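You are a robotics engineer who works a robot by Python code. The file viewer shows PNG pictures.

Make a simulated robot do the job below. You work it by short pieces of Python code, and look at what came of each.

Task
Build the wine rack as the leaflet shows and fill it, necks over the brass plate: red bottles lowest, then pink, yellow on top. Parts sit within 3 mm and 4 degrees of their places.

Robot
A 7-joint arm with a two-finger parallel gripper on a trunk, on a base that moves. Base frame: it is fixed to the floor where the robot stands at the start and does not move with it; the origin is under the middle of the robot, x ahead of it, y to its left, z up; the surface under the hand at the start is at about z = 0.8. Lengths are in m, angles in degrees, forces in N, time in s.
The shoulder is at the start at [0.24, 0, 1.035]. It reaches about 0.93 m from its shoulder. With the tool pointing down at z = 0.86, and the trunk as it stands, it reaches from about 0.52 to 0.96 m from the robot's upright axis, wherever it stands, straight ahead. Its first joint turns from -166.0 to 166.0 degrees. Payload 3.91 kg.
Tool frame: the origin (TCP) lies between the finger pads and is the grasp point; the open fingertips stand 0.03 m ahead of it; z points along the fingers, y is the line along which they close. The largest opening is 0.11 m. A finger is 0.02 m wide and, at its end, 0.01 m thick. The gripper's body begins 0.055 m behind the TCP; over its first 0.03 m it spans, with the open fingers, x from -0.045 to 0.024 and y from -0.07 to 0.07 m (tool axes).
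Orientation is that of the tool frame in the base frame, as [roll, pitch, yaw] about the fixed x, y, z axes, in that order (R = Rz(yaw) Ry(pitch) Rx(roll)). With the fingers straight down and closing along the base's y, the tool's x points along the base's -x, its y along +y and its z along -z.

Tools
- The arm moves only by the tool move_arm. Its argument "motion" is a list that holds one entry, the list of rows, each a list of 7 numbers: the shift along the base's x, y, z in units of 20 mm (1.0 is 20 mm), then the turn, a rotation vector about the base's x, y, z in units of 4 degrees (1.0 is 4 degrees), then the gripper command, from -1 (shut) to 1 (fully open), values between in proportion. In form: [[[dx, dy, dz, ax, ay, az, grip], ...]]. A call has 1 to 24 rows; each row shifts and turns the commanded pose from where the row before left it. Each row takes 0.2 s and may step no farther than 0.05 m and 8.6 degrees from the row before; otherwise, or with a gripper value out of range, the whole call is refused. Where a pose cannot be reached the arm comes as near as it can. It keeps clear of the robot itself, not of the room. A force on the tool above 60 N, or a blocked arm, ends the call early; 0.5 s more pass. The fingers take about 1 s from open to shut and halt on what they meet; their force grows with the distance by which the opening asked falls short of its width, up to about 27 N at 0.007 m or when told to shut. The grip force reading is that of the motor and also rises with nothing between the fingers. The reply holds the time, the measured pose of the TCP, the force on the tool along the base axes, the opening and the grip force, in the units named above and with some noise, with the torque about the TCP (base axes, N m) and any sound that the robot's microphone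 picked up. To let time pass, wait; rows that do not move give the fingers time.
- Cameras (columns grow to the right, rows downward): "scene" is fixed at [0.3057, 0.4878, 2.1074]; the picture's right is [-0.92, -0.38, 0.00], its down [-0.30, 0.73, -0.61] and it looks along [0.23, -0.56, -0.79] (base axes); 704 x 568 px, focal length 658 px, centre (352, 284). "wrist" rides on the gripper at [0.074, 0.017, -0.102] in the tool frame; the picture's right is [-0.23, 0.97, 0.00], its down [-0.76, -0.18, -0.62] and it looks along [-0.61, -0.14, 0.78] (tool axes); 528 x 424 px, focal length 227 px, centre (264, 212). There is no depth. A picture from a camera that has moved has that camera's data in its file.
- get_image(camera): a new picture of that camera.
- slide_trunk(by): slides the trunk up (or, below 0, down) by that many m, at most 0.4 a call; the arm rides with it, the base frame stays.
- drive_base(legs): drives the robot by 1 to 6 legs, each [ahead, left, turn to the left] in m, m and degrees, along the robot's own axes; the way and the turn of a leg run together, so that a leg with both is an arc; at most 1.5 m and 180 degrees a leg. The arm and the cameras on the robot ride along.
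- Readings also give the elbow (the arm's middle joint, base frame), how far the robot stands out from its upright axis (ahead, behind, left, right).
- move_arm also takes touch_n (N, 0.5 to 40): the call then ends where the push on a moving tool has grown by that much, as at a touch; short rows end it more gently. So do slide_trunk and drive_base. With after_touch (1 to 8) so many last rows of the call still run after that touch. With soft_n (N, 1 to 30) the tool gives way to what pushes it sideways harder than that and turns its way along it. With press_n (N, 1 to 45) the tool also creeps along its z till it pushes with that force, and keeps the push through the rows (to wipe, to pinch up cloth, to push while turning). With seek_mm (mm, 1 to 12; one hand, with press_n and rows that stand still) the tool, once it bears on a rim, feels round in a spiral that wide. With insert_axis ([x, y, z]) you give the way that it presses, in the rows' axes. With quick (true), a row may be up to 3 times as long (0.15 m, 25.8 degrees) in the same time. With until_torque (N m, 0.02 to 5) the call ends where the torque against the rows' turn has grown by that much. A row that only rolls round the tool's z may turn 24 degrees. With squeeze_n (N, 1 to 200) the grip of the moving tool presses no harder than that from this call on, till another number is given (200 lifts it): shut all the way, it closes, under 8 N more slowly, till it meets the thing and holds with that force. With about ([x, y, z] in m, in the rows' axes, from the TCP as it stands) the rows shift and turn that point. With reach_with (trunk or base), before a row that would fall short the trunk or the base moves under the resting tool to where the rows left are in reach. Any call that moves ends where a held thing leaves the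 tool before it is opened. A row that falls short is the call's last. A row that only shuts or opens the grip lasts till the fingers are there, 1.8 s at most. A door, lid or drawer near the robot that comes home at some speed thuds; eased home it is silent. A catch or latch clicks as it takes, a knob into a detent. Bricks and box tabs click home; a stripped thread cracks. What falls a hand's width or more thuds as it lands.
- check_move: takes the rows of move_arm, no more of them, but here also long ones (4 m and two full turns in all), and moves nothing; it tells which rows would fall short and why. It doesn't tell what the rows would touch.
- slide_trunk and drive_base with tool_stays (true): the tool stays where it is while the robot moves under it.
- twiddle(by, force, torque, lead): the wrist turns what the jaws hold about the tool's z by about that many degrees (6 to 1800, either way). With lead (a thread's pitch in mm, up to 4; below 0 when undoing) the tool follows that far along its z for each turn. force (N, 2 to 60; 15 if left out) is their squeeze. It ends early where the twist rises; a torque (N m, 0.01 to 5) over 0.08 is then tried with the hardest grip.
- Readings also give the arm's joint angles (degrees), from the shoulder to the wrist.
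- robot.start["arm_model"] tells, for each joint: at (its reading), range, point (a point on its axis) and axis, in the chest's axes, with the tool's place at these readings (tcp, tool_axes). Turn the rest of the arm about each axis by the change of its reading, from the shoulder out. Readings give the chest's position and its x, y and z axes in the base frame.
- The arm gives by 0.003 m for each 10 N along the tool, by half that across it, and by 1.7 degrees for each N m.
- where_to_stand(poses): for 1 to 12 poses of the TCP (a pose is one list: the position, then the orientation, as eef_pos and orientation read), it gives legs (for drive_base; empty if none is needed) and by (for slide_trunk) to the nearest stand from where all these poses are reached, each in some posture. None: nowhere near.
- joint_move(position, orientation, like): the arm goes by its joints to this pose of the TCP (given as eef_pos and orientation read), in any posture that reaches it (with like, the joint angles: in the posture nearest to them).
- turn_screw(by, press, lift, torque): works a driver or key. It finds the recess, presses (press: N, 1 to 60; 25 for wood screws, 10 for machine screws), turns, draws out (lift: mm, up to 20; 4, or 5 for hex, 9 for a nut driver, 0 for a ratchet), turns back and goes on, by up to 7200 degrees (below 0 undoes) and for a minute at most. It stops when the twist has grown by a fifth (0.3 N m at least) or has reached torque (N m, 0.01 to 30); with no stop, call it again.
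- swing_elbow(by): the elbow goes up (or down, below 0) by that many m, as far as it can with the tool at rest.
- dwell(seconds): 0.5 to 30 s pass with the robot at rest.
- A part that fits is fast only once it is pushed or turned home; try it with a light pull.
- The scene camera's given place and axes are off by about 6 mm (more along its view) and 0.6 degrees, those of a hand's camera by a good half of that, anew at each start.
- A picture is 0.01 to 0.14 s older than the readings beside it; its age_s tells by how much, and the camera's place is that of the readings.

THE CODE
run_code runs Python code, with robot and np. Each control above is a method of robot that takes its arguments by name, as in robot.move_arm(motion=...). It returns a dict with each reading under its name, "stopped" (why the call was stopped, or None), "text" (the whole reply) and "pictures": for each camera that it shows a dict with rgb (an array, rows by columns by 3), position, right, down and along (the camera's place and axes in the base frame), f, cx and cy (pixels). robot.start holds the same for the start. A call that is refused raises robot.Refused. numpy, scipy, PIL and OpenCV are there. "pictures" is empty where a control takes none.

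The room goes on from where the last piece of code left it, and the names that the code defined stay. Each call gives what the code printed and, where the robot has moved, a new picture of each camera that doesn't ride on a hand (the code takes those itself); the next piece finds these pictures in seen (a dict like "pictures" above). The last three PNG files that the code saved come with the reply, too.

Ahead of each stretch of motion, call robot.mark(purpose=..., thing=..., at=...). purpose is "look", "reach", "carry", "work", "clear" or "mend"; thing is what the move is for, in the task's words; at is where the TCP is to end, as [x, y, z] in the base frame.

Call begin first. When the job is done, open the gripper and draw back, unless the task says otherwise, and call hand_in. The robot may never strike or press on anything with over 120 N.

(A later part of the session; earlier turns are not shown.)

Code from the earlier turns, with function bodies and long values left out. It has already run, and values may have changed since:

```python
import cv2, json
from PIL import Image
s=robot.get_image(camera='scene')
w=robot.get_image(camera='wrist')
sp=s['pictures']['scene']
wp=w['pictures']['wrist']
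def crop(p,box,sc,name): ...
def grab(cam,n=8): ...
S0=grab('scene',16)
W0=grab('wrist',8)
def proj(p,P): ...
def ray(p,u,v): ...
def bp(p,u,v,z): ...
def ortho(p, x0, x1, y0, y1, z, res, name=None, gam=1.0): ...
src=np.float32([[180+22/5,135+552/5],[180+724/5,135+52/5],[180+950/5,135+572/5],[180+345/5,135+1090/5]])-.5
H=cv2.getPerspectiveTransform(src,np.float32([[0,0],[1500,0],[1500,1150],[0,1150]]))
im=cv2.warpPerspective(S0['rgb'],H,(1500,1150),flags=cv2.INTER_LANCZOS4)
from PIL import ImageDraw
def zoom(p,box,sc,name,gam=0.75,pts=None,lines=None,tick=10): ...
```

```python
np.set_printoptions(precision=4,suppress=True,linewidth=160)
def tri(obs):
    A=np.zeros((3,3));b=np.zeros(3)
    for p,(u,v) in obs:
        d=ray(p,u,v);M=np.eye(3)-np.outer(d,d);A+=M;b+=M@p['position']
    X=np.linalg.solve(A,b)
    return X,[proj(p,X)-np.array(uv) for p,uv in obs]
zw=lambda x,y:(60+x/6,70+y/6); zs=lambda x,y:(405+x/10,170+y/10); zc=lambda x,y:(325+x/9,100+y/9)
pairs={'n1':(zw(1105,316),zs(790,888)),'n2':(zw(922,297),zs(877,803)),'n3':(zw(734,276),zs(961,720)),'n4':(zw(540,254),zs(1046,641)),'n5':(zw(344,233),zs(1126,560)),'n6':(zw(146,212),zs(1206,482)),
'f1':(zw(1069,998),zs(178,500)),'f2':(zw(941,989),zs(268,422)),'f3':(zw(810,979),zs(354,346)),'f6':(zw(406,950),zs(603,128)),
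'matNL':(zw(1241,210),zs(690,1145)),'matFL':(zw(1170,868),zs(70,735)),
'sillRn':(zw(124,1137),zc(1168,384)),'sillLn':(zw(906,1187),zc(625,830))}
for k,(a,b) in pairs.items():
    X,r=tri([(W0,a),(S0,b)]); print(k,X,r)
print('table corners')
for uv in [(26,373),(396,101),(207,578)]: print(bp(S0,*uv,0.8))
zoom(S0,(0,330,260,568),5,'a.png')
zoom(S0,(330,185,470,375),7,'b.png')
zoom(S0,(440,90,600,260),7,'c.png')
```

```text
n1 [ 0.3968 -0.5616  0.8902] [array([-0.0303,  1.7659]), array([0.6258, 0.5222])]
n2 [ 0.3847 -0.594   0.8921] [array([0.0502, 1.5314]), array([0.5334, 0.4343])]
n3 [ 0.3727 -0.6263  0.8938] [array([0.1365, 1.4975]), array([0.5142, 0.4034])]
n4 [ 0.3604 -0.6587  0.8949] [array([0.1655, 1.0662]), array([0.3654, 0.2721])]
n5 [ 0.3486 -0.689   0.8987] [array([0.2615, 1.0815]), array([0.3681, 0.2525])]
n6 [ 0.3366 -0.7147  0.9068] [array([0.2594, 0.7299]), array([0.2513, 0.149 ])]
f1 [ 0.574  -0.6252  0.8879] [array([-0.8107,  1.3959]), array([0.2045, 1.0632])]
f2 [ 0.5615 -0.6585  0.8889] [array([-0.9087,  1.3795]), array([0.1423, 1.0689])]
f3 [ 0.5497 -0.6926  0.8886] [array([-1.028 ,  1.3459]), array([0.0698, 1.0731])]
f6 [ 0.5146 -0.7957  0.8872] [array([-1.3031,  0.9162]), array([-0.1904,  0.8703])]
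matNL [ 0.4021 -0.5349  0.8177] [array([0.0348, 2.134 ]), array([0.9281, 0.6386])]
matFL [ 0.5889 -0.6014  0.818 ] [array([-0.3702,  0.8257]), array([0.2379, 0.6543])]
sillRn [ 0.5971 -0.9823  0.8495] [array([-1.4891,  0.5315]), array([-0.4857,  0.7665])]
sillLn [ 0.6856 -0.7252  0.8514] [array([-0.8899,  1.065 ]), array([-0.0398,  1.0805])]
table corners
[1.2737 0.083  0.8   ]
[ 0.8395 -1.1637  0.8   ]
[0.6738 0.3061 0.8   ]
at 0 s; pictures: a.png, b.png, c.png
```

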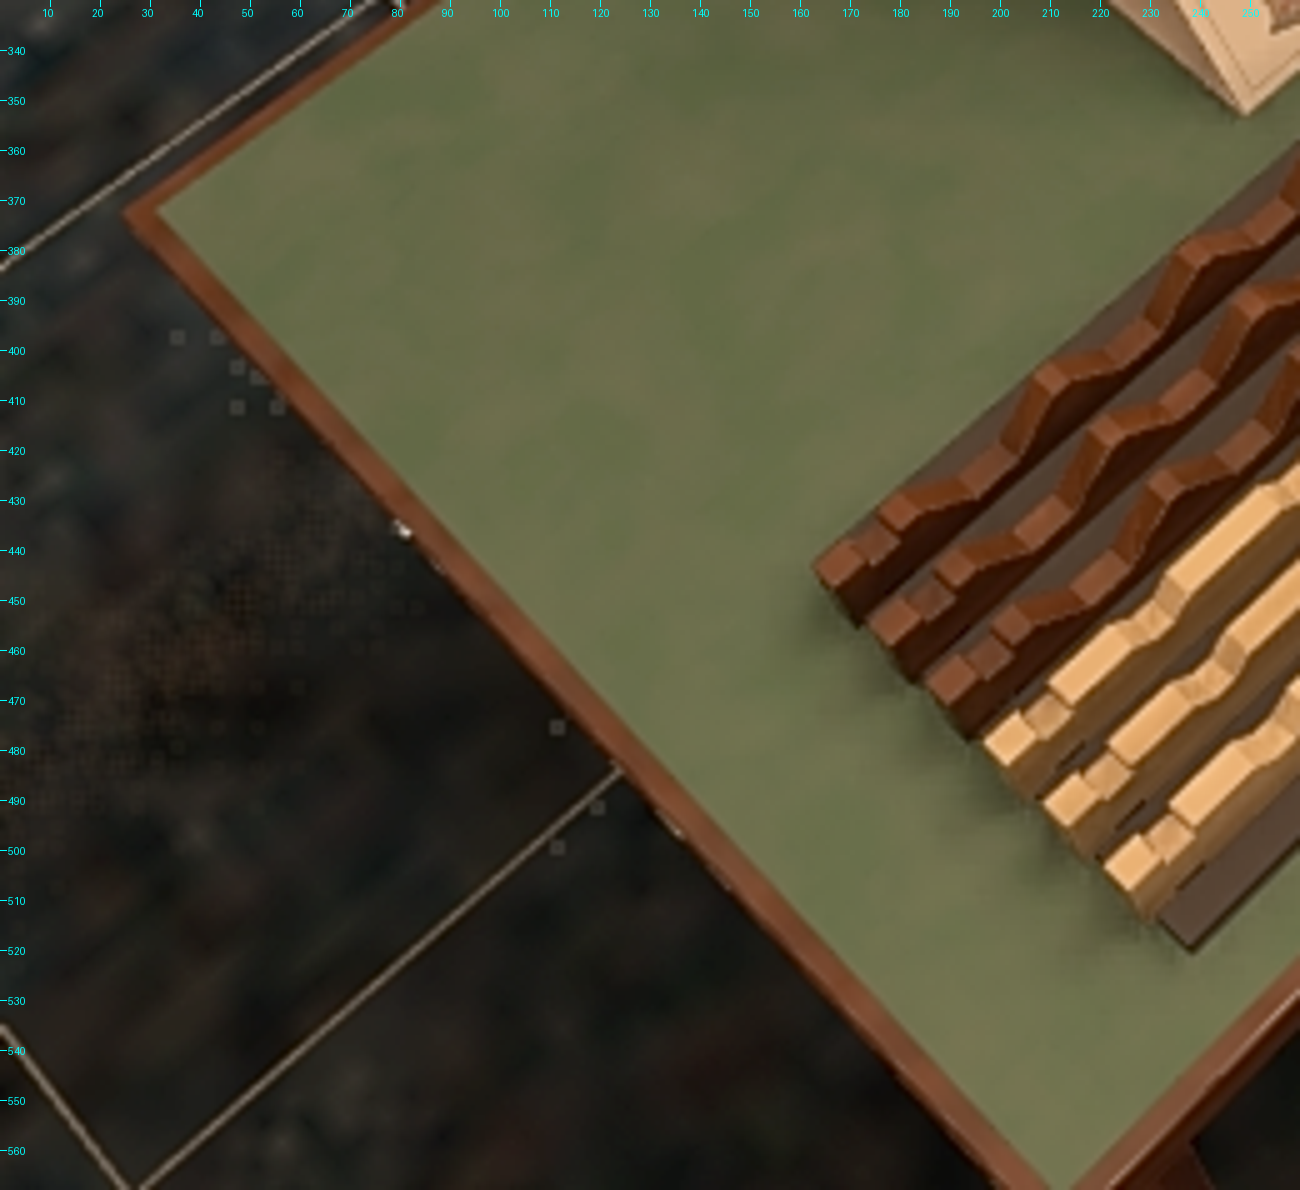

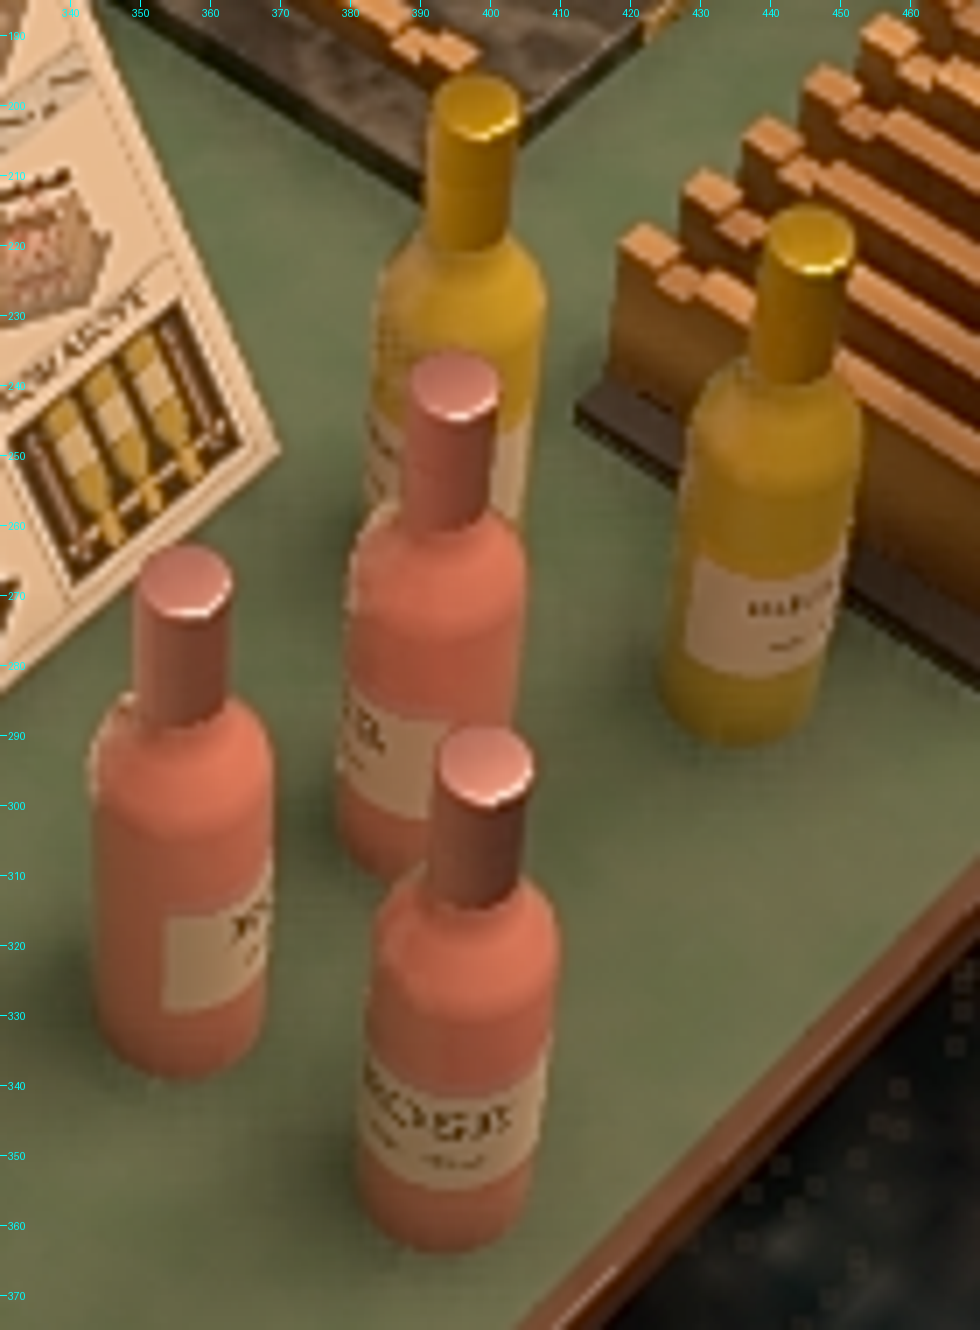

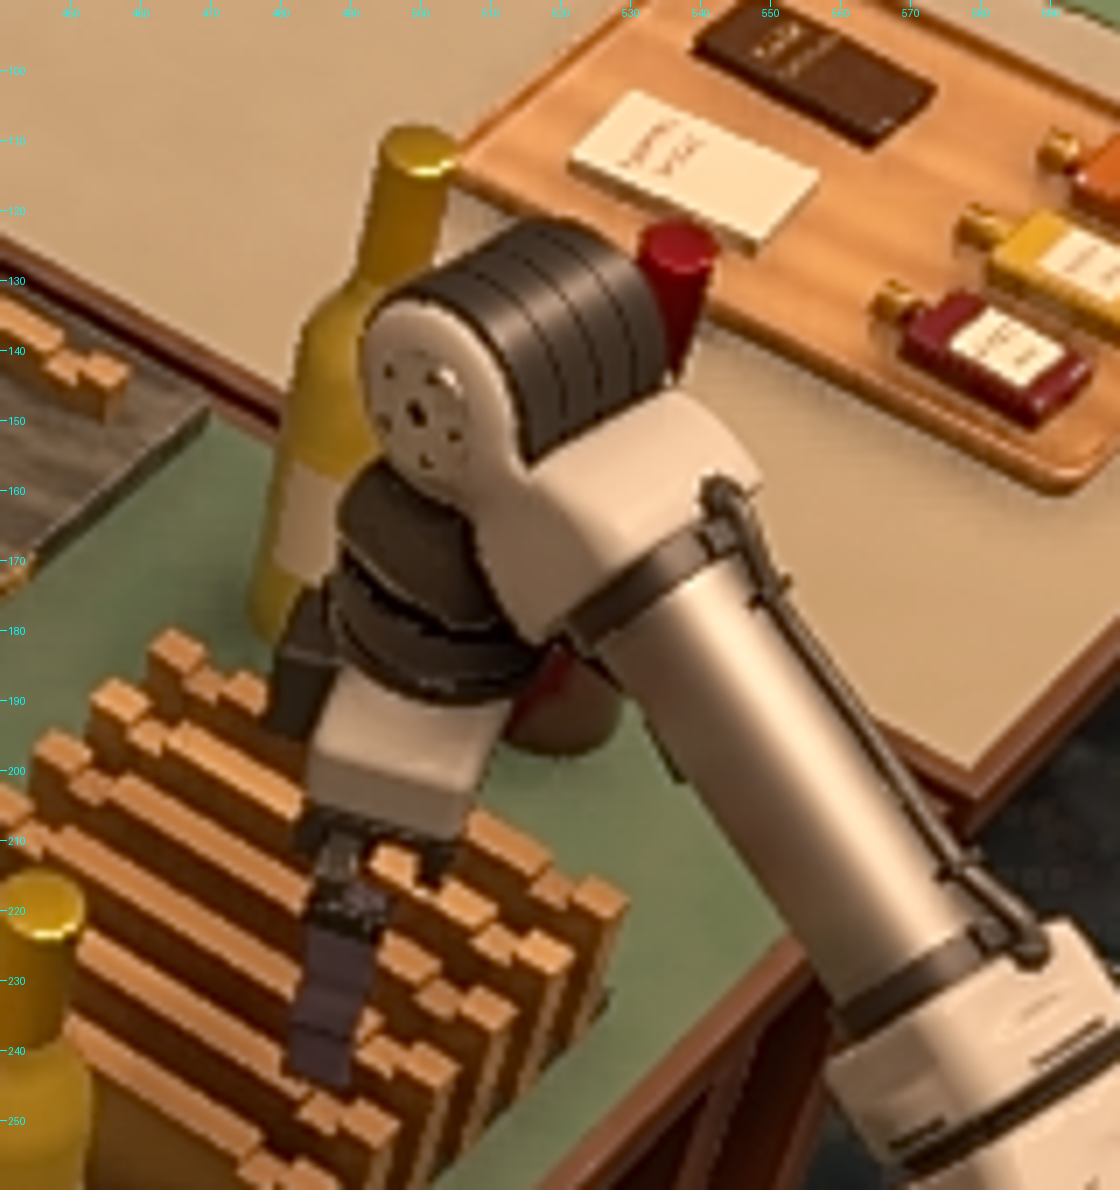

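```python
ZT=0.80
c1=bp(S0,24.5,372.5,ZT); c2=bp(S0,395,102,ZT)
print('back edge heading',np.degrees(np.arctan2(*(c1-c2)[[1,0]]))-90, np.linalg.norm(c1-c2))
A0=np.radians(-19.5)
U=np.array([np.cos(A0),np.sin(A0),0]);V=np.array([-np.sin(A0),np.cos(A0),0]);Z=np.array([0,0,1.])
RT=np.stack([U,V,Z],1)
T=lambda P:np.asarray(P)@RT
B=lambda P:np.asarray(P)@RT.T
print('corners',T(c1),T(c2),'front edge',T(bp(S0,222,568,ZT)),T(bp(S0,470,308+4,ZT)),T(bp(S0,552,228,ZT)))
zb=lambda x,y:(330+x/7,185+y/7); zr=lambda x,y:(440+x/7,90+y/7)
for H_ in (0.22,0.23,0.24):
    print(H_,T(bp(S0,*zb(486,764),ZT+H_)),T(bp(S0,*zb(441,1185),ZT)),'|',T(bp(S0,*zb(184,581),ZT+H_)),T(bp(S0,*zb(180,1012),ZT)),'|',T(bp(S0,*zb(811,239),ZT+H_)),T(bp(S0,*zb(737,684),ZT)))
tops={'P1':zb(486,764),'P2':zb(184,581),'P3':zb(454,385),'Y1':zb(811,239),'Y2':zb(477,105),'Y3':zr(418,150),'R1':zr(679,246),'R2':(281.6,146.2),'R3':(175.5,217)}
for k,uv in tops.items(): print(k,T(bp(S0,*uv,ZT+0.23)))
print('leaflet bottom',T(bp(S0,249,353,ZT)),T(bp(S0,370,249.4,ZT)),'back foot',T(bp(S0,195.6,307.2,ZT)))
for h in (0.2,0.22,0.24,0.26,0.28): print('top',h,T(bp(S0,184.4,245.4,ZT+h)),T(bp(S0,324.8,145.4,ZT+h)))
print('sills',[T(bp(S0,*zc(*q),ZT+0.04)) for q in [(1168,384),(715,130),(625,830),(163,539)]])
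print('plate',[T(bp(S0,*zc(*q),ZT+0.012)) for q in [(1305,428),(75,562),(140,700),(872,795),(1080,620)]])
print('sides',[T(bp(S0,*zs(*q),ZT+0.08)) for q in [(790,888),(178,500),(1206,482),(603,128)]])
zq=lambda x,y:(150+x/6,330+y/6)
print('dark',[T(bp(S0,*zq(*q),ZT+0.04)) for q in [(107,678),(759,108),(172,747),(826,166),(240,816),(897,224)]])
print('light',[T(bp(S0,*zq(*q),ZT+0.05)) for q in [(311,886),(966,280),(384,961),(1038,340),(458,1036),(1111,401)]])
zoom(S0,(160,130,310,300),7,'a.png',gam=0.55)
zoom(S0,(420,200,704,568),3.5,'b.png',gam=0.55,tick=20)
zoom(S0,(0,0,704,568),2,'c.png',gam=0.5,tick=50)
```

```text
back edge heading -19.398580375252735 1.3156443013584096
corners [1.1766 0.505  0.8   ] [ 1.1789 -0.8107  0.8   ] front edge [0.5256 0.483  0.8   ] [ 0.5245 -0.3079  0.8   ] [ 0.5228 -0.6781  0.8   ]
0.22 [ 0.5915 -0.1009  1.02  ] [ 0.5866 -0.0915  0.8   ] | [ 0.7033 -0.0929  1.02  ] [ 0.6962 -0.0847  0.8   ] | [ 0.6475 -0.3328  1.02  ] [ 0.6417 -0.3226  0.8   ]
0.23 [ 0.5872 -0.0948  1.03  ] [ 0.5866 -0.0915  0.8   ] | [ 0.698  -0.0869  1.03  ] [ 0.6962 -0.0847  0.8   ] | [ 0.6427 -0.3246  1.03  ] [ 0.6417 -0.3226  0.8   ]
0.24 [ 0.5829 -0.0887  1.04  ] [ 0.5866 -0.0915  0.8   ] | [ 0.6926 -0.0808  1.04  ] [ 0.6962 -0.0847  0.8   ] | [ 0.6379 -0.3164  1.04  ] [ 0.6417 -0.3226  0.8   ]
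P1 [ 0.5872 -0.0948  1.03  ]
P2 [ 0.698  -0.0869  1.03  ]
P3 [ 0.6877 -0.2011  1.03  ]
Y1 [ 0.6427 -0.3246  1.03  ]
Y2 [ 0.7597 -0.2993  1.03  ]
Y3 [ 0.7683 -0.7201  1.03  ]
R1 [ 0.6673 -0.7377  1.03  ]
R2 [ 1.0895 -0.2498  1.03  ]
R3 [1.0955 0.0747 1.03  ]
leaflet bottom [0.8365 0.1291 0.8   ] [ 0.8351 -0.2956  0.8   ] back foot [1.0293 0.1279 0.8   ]
top 0.2 [1.0399 0.1024 1.    ] [ 1.0375 -0.3475  1.    ]
top 0.22 [1.0234 0.1107 1.02  ] [ 1.021  -0.3311  1.02  ]
top 0.24 [1.0069 0.119  1.04  ] [ 1.0045 -0.3147  1.04  ]
top 0.26 [0.9904 0.1273 1.06  ] [ 0.9881 -0.2983  1.06  ]
top 0.28 [0.9738 0.1356 1.08  ] [ 0.9716 -0.2818  1.08  ]
sills [array([ 0.8974, -0.74  ,  0.84  ]), array([ 1.0871, -0.7416,  0.84  ]), array([ 0.8978, -0.4671,  0.84  ]), array([ 1.0884, -0.469 ,  0.84  ])]
plate [array([ 0.8682, -0.7813,  0.812 ]), array([ 1.1233, -0.4649,  0.812 ]), array([ 1.0648, -0.4321,  0.812 ]), array([ 0.8678, -0.5528,  0.812 ]), array([ 0.8676, -0.659 ,  0.812 ])]
sides [array([ 0.5672, -0.4053,  0.88  ]), array([ 0.7564, -0.4065,  0.88  ]), array([ 0.5662, -0.5864,  0.88  ]), array([ 0.756, -0.588,  0.88 ])]
dark [array([0.7793, 0.3993, 0.84  ]), array([0.7784, 0.0918, 0.84  ]), array([0.7434, 0.4002, 0.84  ]), array([0.7416, 0.0928, 0.84  ]), array([0.7075, 0.4003, 0.84  ]), array([0.7045, 0.0927, 0.84  ])]
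light [array([0.667 , 0.4013, 0.85  ]), array([0.665 , 0.0962, 0.85  ]), array([0.6302, 0.4017, 0.85  ]), array([0.6288, 0.0964, 0.85  ]), array([0.5941, 0.4019, 0.85  ]), array([0.5928, 0.0967, 0.85  ])]
at 0 s; pictures: a.png, b.png, c.png
```

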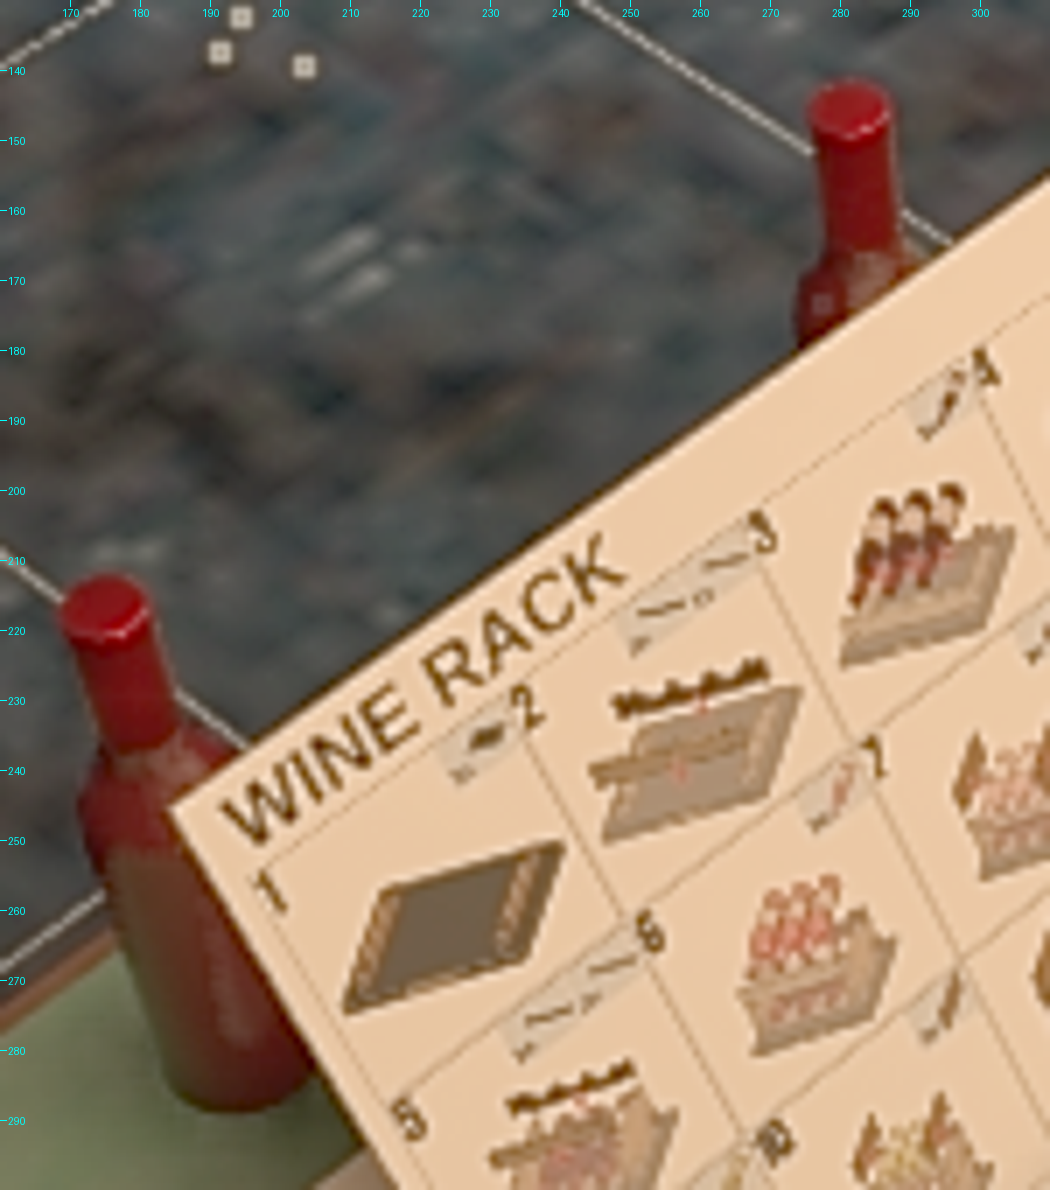

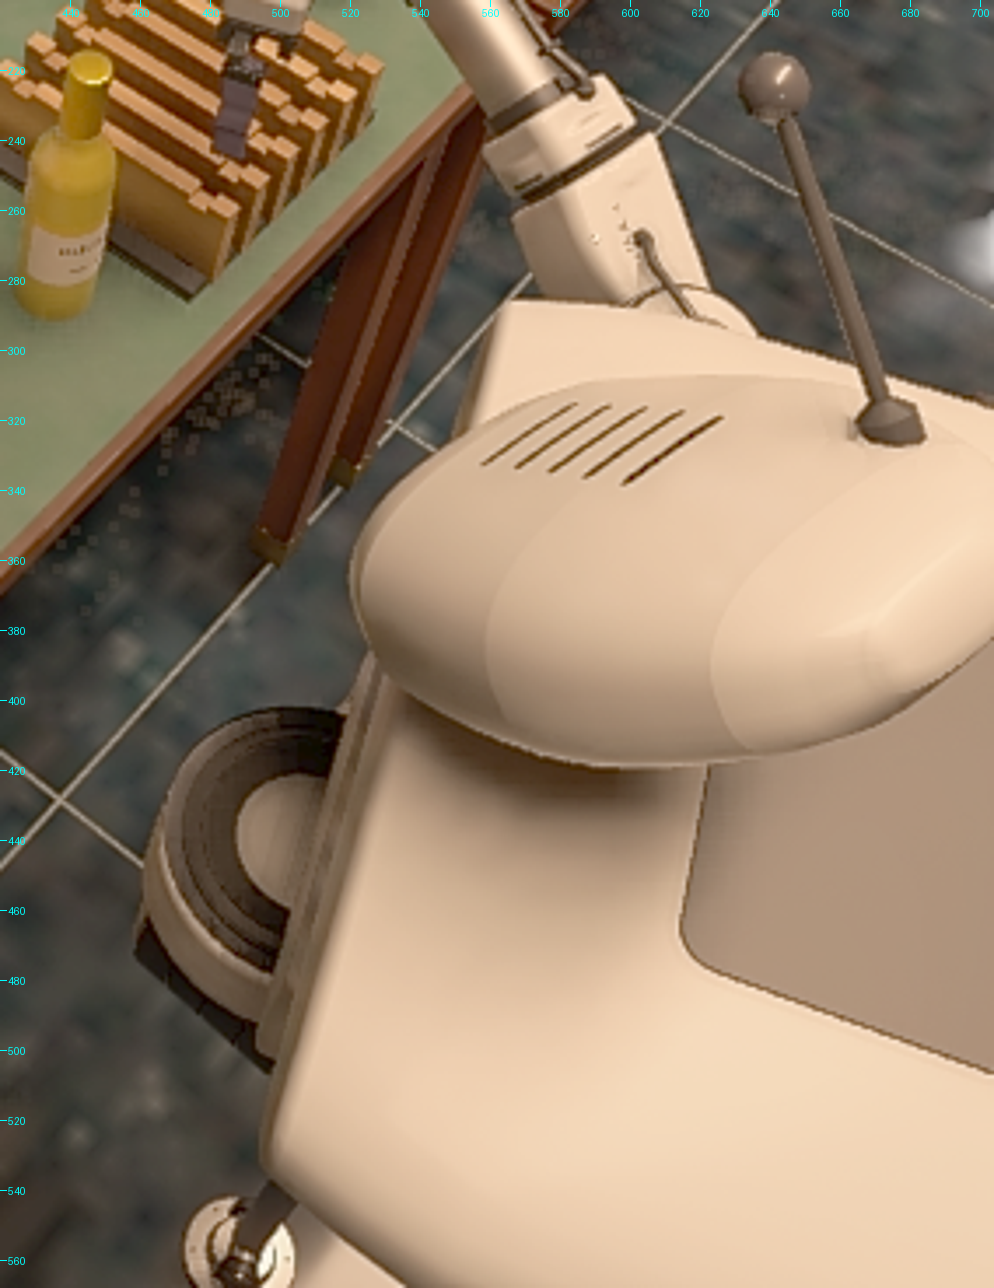

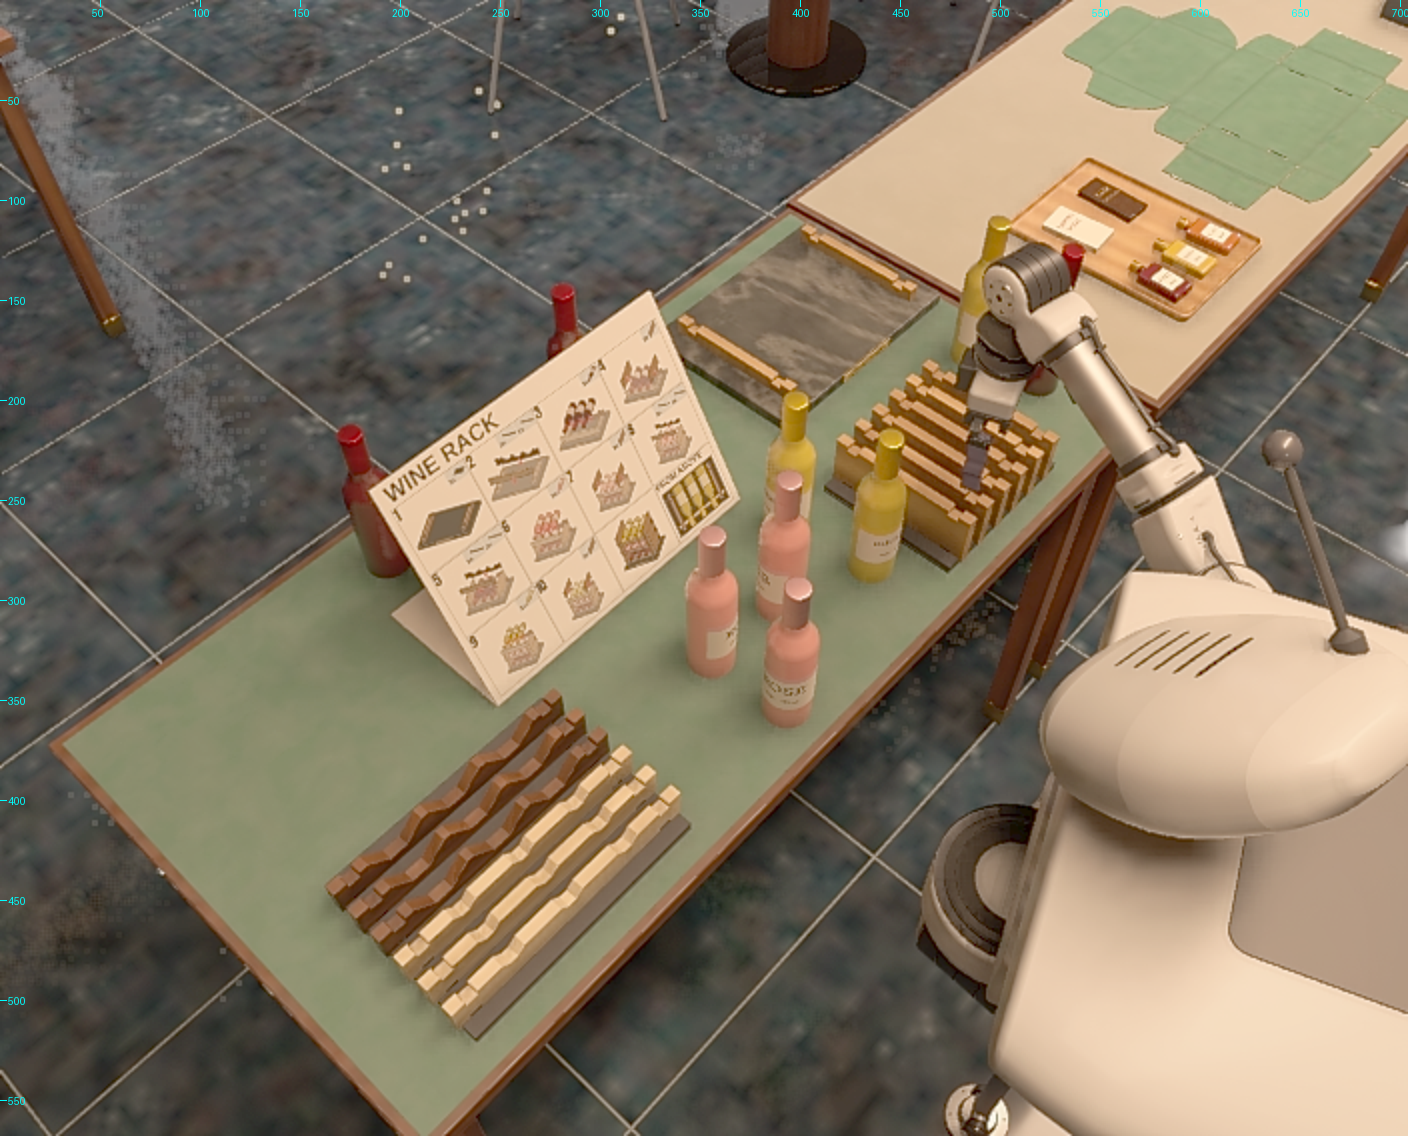

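```python
from scipy.spatial.transform import Rotation as Rot, Slerp
from scipy.optimize import least_squares
AM=robot.start['arm_model']
Q0=np.array(AM['at']); QR=np.array(AM['range']); JP=np.array(AM['point']); JA=np.array(AM['axis']); JA/=np.linalg.norm(JA,axis=1)[:,None]
TCP0=np.array(AM['tcp']); TR0=np.array(AM['tool_axes']).T
def rod(a,t):
    K=np.array([[0,-a[2],a[1]],[a[2],0,-a[0]],[-a[1],a[0],0]]); return np.eye(3)+np.sin(t)*K+(1-np.cos(t))*K@K
def fkc(q):
    R=np.eye(3);t=np.zeros(3);pts=[];axs=[]
    for i in range(7):
        pts.append(R@JP[i]+t);axs.append(R@JA[i])
        Ri=rod(JA[i],np.radians(q[i]-Q0[i])); t=t+R@(JP[i]-Ri@JP[i]); R=R@Ri
    return R@TCP0+t,R@TR0,np.array(pts),np.array(axs)
for q in ([0,90,0,0,0,0,0],[0,90,0,60,0,0,0],[0,90,0,0,0,90,0],[0,90,90,60,0,0,0]):
    p,R,pts,axs=fkc(q); print(q,p,R.T.round(2).tolist(),'elbow',pts[3],'wrist',pts[5])
def eul(R): return Rot.from_matrix(R).as_euler('xyz',degrees=True).tolist()
def Rm(e): return Rot.from_euler('xyz',e,degrees=True).as_matrix()
def Rtool(x,z):
    x=np.array(x,float);z=np.array(z,float);z/=np.linalg.norm(z);x-=z*(x@z);x/=np.linalg.norm(x);return np.stack([x,np.cross(z,x),z],1)
r=robot.check_move(motion=[[[0,0,5,0,0,0,1],[10,30,0,0,0,10,1]]]); print(r)
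Rr=RT@Rtool([0,-1,0],[0,0,-1])
print(robot.where_to_stand(poses=[list(B([0.78,0.247,0.84]))+eul(Rr),list(B([1.068,-0.605,0.86]))+eul(Rr)]))
print(bp(S0,497,357,0),T(bp(S0,497,357,0)),T(bp(S0,519,335,0)),T(bp(S0,57,163,0)),T(bp(S0,331,59,0)),T(bp(S0,398,28,0)))
print('base in wrist',[bp(W0,u,v,z) for u,v in [(348,19),(210,0)] for z in (0.1,0.3)])
```

```text
[0, 90, 0, 0, 0, 0, 0] [1.0251 0.0001 0.    ] [[0.0, -0.0, -1.0], [-0.0, 1.0, -0.0], [1.0, 0.0, 0.0]] elbow [0.46   0.     0.0352] wrist [ 0.8201  0.0001 -0.    ]
[0, 90, 0, 60, 0, 0, 0] [0.773  0.0001 0.507 ] [[0.87, -0.0, -0.5], [0.0, 1.0, -0.0], [0.5, 0.0, 0.87]] elbow [0.46   0.     0.0352] wrist [0.6705 0.0001 0.3295]
[0, 90, 0, 0, 0, 90, 0] [0.82   0.0001 0.205 ] [[1.0, -0.0, 0.0], [0.0, 1.0, -0.0], [-0.0, 0.0, 1.0]] elbow [0.46   0.     0.0352] wrist [ 0.8201  0.0001 -0.    ]
[0, 90, 90, 60, 0, 0, 0] [ 0.773  -0.507   0.0001] [[0.87, 0.5, -0.0], [0.0, 0.0, 1.0], [0.5, -0.87, 0.0]] elbow [ 0.46   -0.0353  0.    ] wrist [ 0.6705 -0.3295  0.0001]
{'stopped': None, 'text': "would fall short: row 1, 2 (row 1: the arm would meet the robot's body; short by 0.025 m and 0.0 degrees; another posture of the arm reaches the last pose; with reach_with the robot looks for a place from which the rows are in reach)", 'would fall short': "row 1, 2 (row 1: the arm would meet the robot's body; short by 0.025 m and 0.0 degrees; another posture of the arm reaches the last pose; with reach_with the robot looks for a place from which the rows are in reach)", 'pictures': {}}
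{'stopped': None, 'text': 'legs: [[0.225, -0.375, 0.0], [0.0, 0.0, -15.0]]\nby: 0.0', 'legs': [[0.225, -0.375, 0.0], [0.0, 0.0, -15.0]], 'by': 0.0, 'pictures': {}}
[ 0.294  -0.8903  0.    ] [ 0.5743 -0.7411  0.    ] [ 0.5674 -0.878   0.    ] [ 2.709  -0.2378  0.    ] [ 2.3226 -1.7047  0.    ] [ 2.2443 -2.1831  0.    ]
base in wrist [array([ 0.3553, -0.2202,  0.1   ]), array([ 0.3486, -0.2769,  0.3   ]), array([ 0.1973, -0.6799,  0.1   ]), array([ 0.2203, -0.6498,  0.3   ])]
at 0 s; pictures: scene
```

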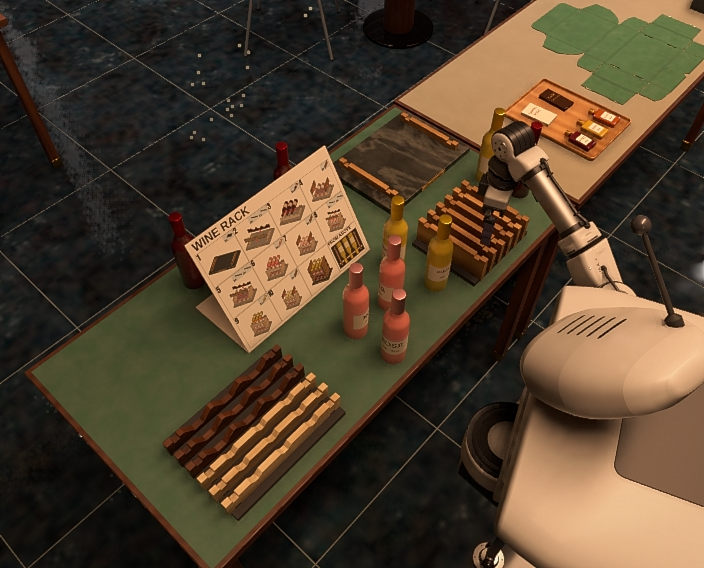

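```python
L=[]
for z in (0.0,0.3):
    L.append([[0.34*np.cos(t),0.34*np.sin(t),z] for t in np.linspace(0,2*np.pi,40)])
L.append([[0.24,0,1.035],[0.24,0,1.135]]); L.append([[0,0,0],[0,0,1.4]])
L.append([[0.24+0.07*np.cos(t),0.07*np.sin(t),1.1] for t in np.linspace(0,2*np.pi,40)])
zoom(S0,(400,200,704,568),3.5,'a.png',gam=0.55,tick=20,lines=L)
zoom(W0,(0,0,528,424),2.5,'b.png',gam=0.55,tick=20)
zoom(W0,(330,130,500,290),7,'c.png',gam=0.5,tick=10)
```

```text
at 0 s; pictures: a.png, b.png, c.png
```

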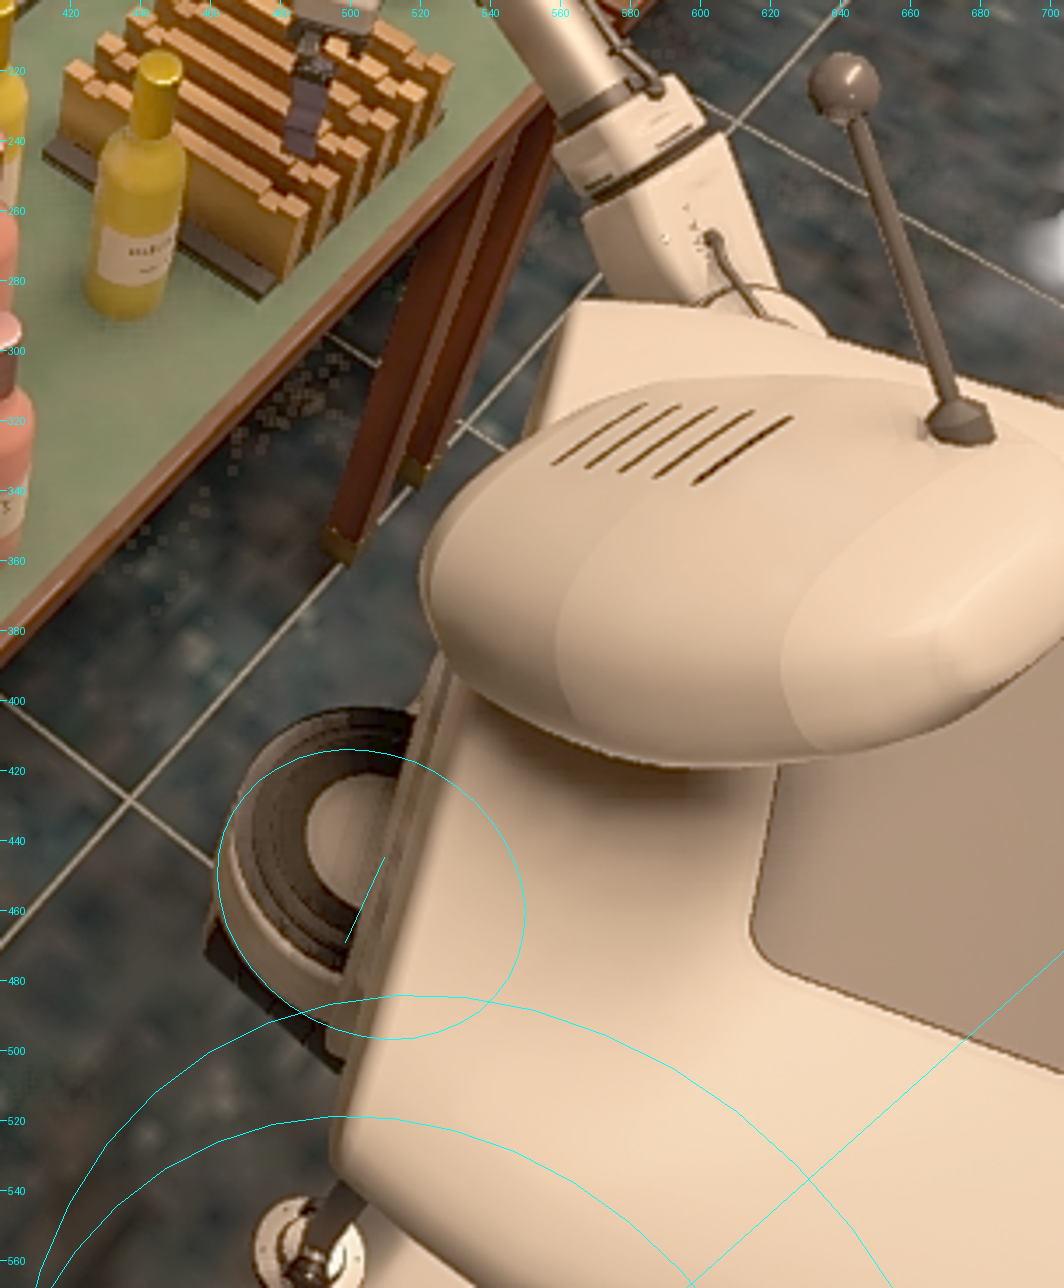

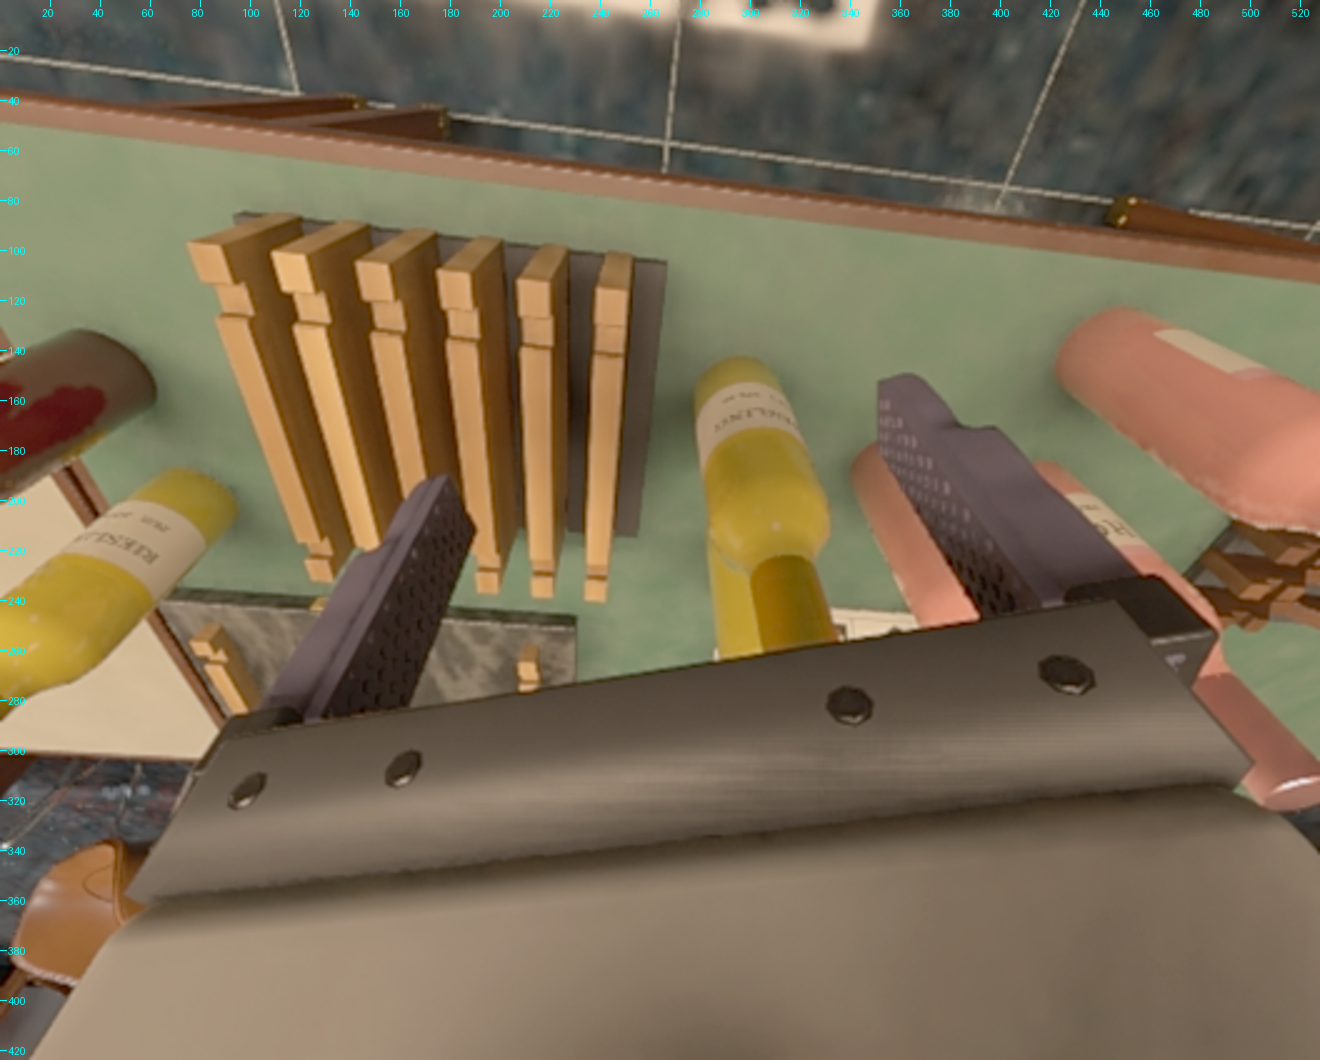

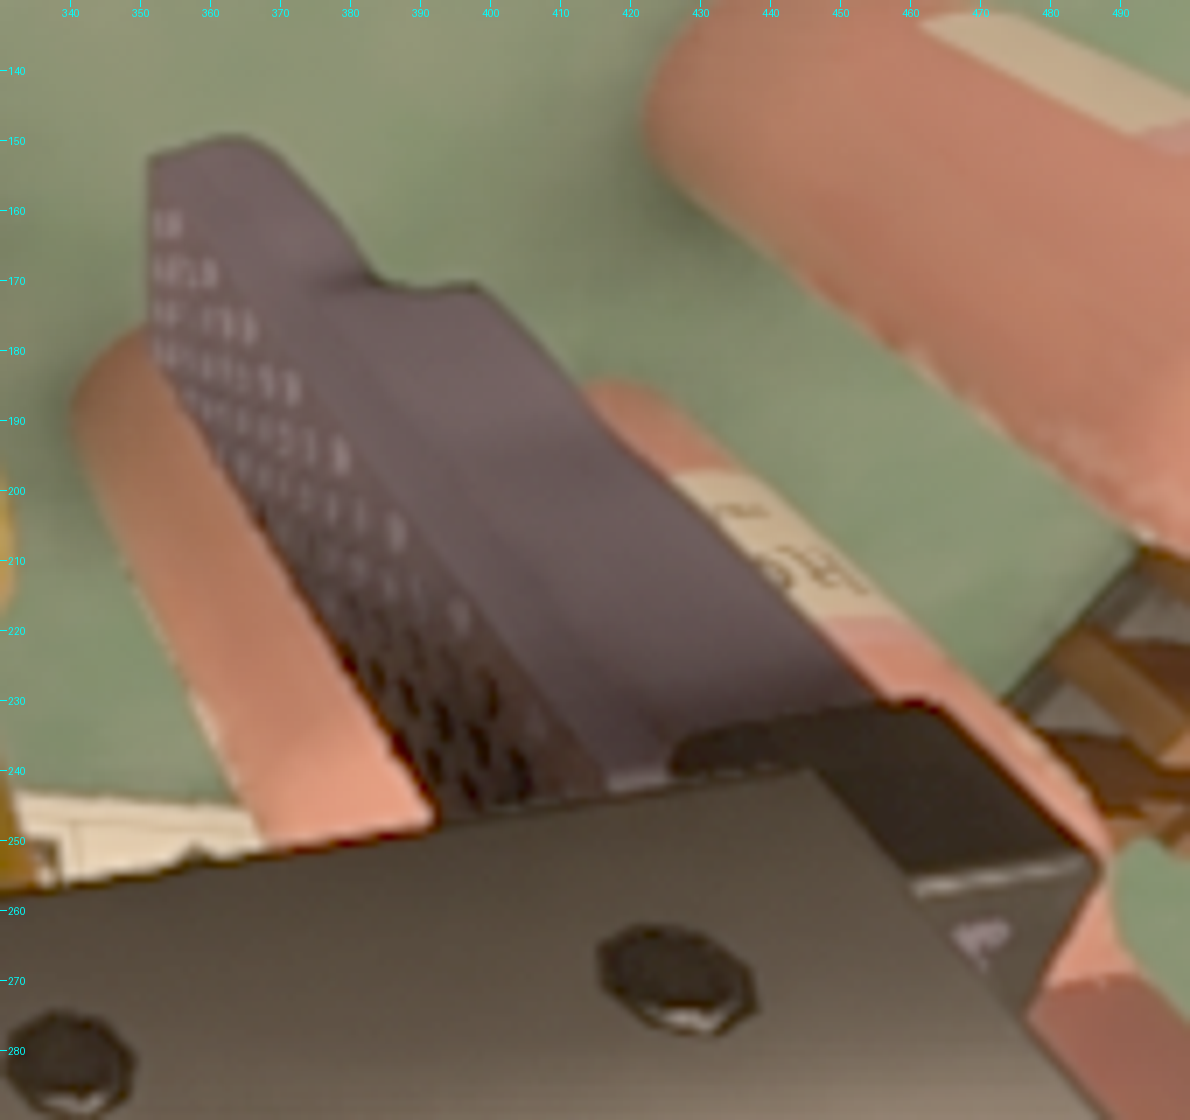

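```python
p0=np.array(robot.start['eef_pos']);R0=Rm(robot.start['orientation'])
CAMP=R0.T@(W0['position']-p0); CAMR=R0.T@np.stack([W0['right'],W0['down'],W0['along']],1); print(CAMP,CAMR.T)
Wt=dict(W0,position=np.array([0.074,0.017,-0.102]),right=CAMR[:,0],down=CAMR[:,1],along=CAMR[:,2])
def bpl(p,u,v,ax,val):
    d=ray(p,u,v); return p['position']+d*(val-p['position'][ax])/d[ax]
for q in [(150,158),(235,135),(275,150),(375,278),(470,285),(610,440),(885,700),(610,775),(925,700),(1100,860)]:
    print(q,bpl(Wt,330+q[0]/7,130+q[1]/7,0,0.01))
print('left',[bpl(Wt,x/2.5,y/2.5,0,0.01) for x,y in [(447,477),(425,480),(385,535),(355,552),(270,705),(320,715)]])
print('far corners',bpl(Wt,476/2.5,522/2.5,0,-0.01),bpl(Wt,330+150/7,130+350/7,0,-0.01))
for k in range(4):
    r=robot.get_image(camera='wrist')['pictures']['wrist']; print(r['position'],r['along'],r['right'])
```

```text
[ 0.0755  0.0157 -0.1015] [[-0.2272  0.9739 -0.0014]
 [-0.7611 -0.1785 -0.6235]
 [-0.6074 -0.1406  0.7818]]
(150, 158) [0.01   0.0533 0.02  ]
(235, 135) [0.01   0.0603 0.0208]
(275, 150) [0.01  0.062 0.017]
(375, 278) [ 0.01    0.0614 -0.0039]
(470, 285) [ 0.01    0.0662 -0.007 ]
(610, 440) [ 0.01    0.0658 -0.0254]
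(885, 700) [ 0.01    0.0669 -0.0476]
(610, 775) [ 0.01    0.0539 -0.0496]
(925, 700) [ 0.01    0.0684 -0.048 ]
(1100, 860) [ 0.01    0.0689 -0.0578]
left [array([ 0.01  , -0.0525,  0.0173]), array([ 0.01  , -0.0587,  0.0181]), array([ 0.01  , -0.061 , -0.0033]), array([ 0.01  , -0.0664, -0.0077]), array([ 0.01  , -0.0637, -0.0469]), array([ 0.01  , -0.0526, -0.0505])]
far corners [-0.01   -0.0559  0.025 ] [-0.01    0.0541  0.0222]
[ 0.3195 -0.5203  1.1592] [ 0.6074 -0.1406 -0.7818] [0.2272 0.9739 0.0014]
[ 0.3195 -0.5203  1.1592] [ 0.6074 -0.1406 -0.7818] [0.2272 0.9739 0.0014]
[ 0.3195 -0.5203  1.1592] [ 0.6074 -0.1406 -0.7818] [0.2272 0.9739 0.0014]
[ 0.3195 -0.5203  1.1592] [ 0.6074 -0.1406 -0.7818] [0.2272 0.9739 0.0014]
at 0 s; pictures: none, as the robot has not moved
```

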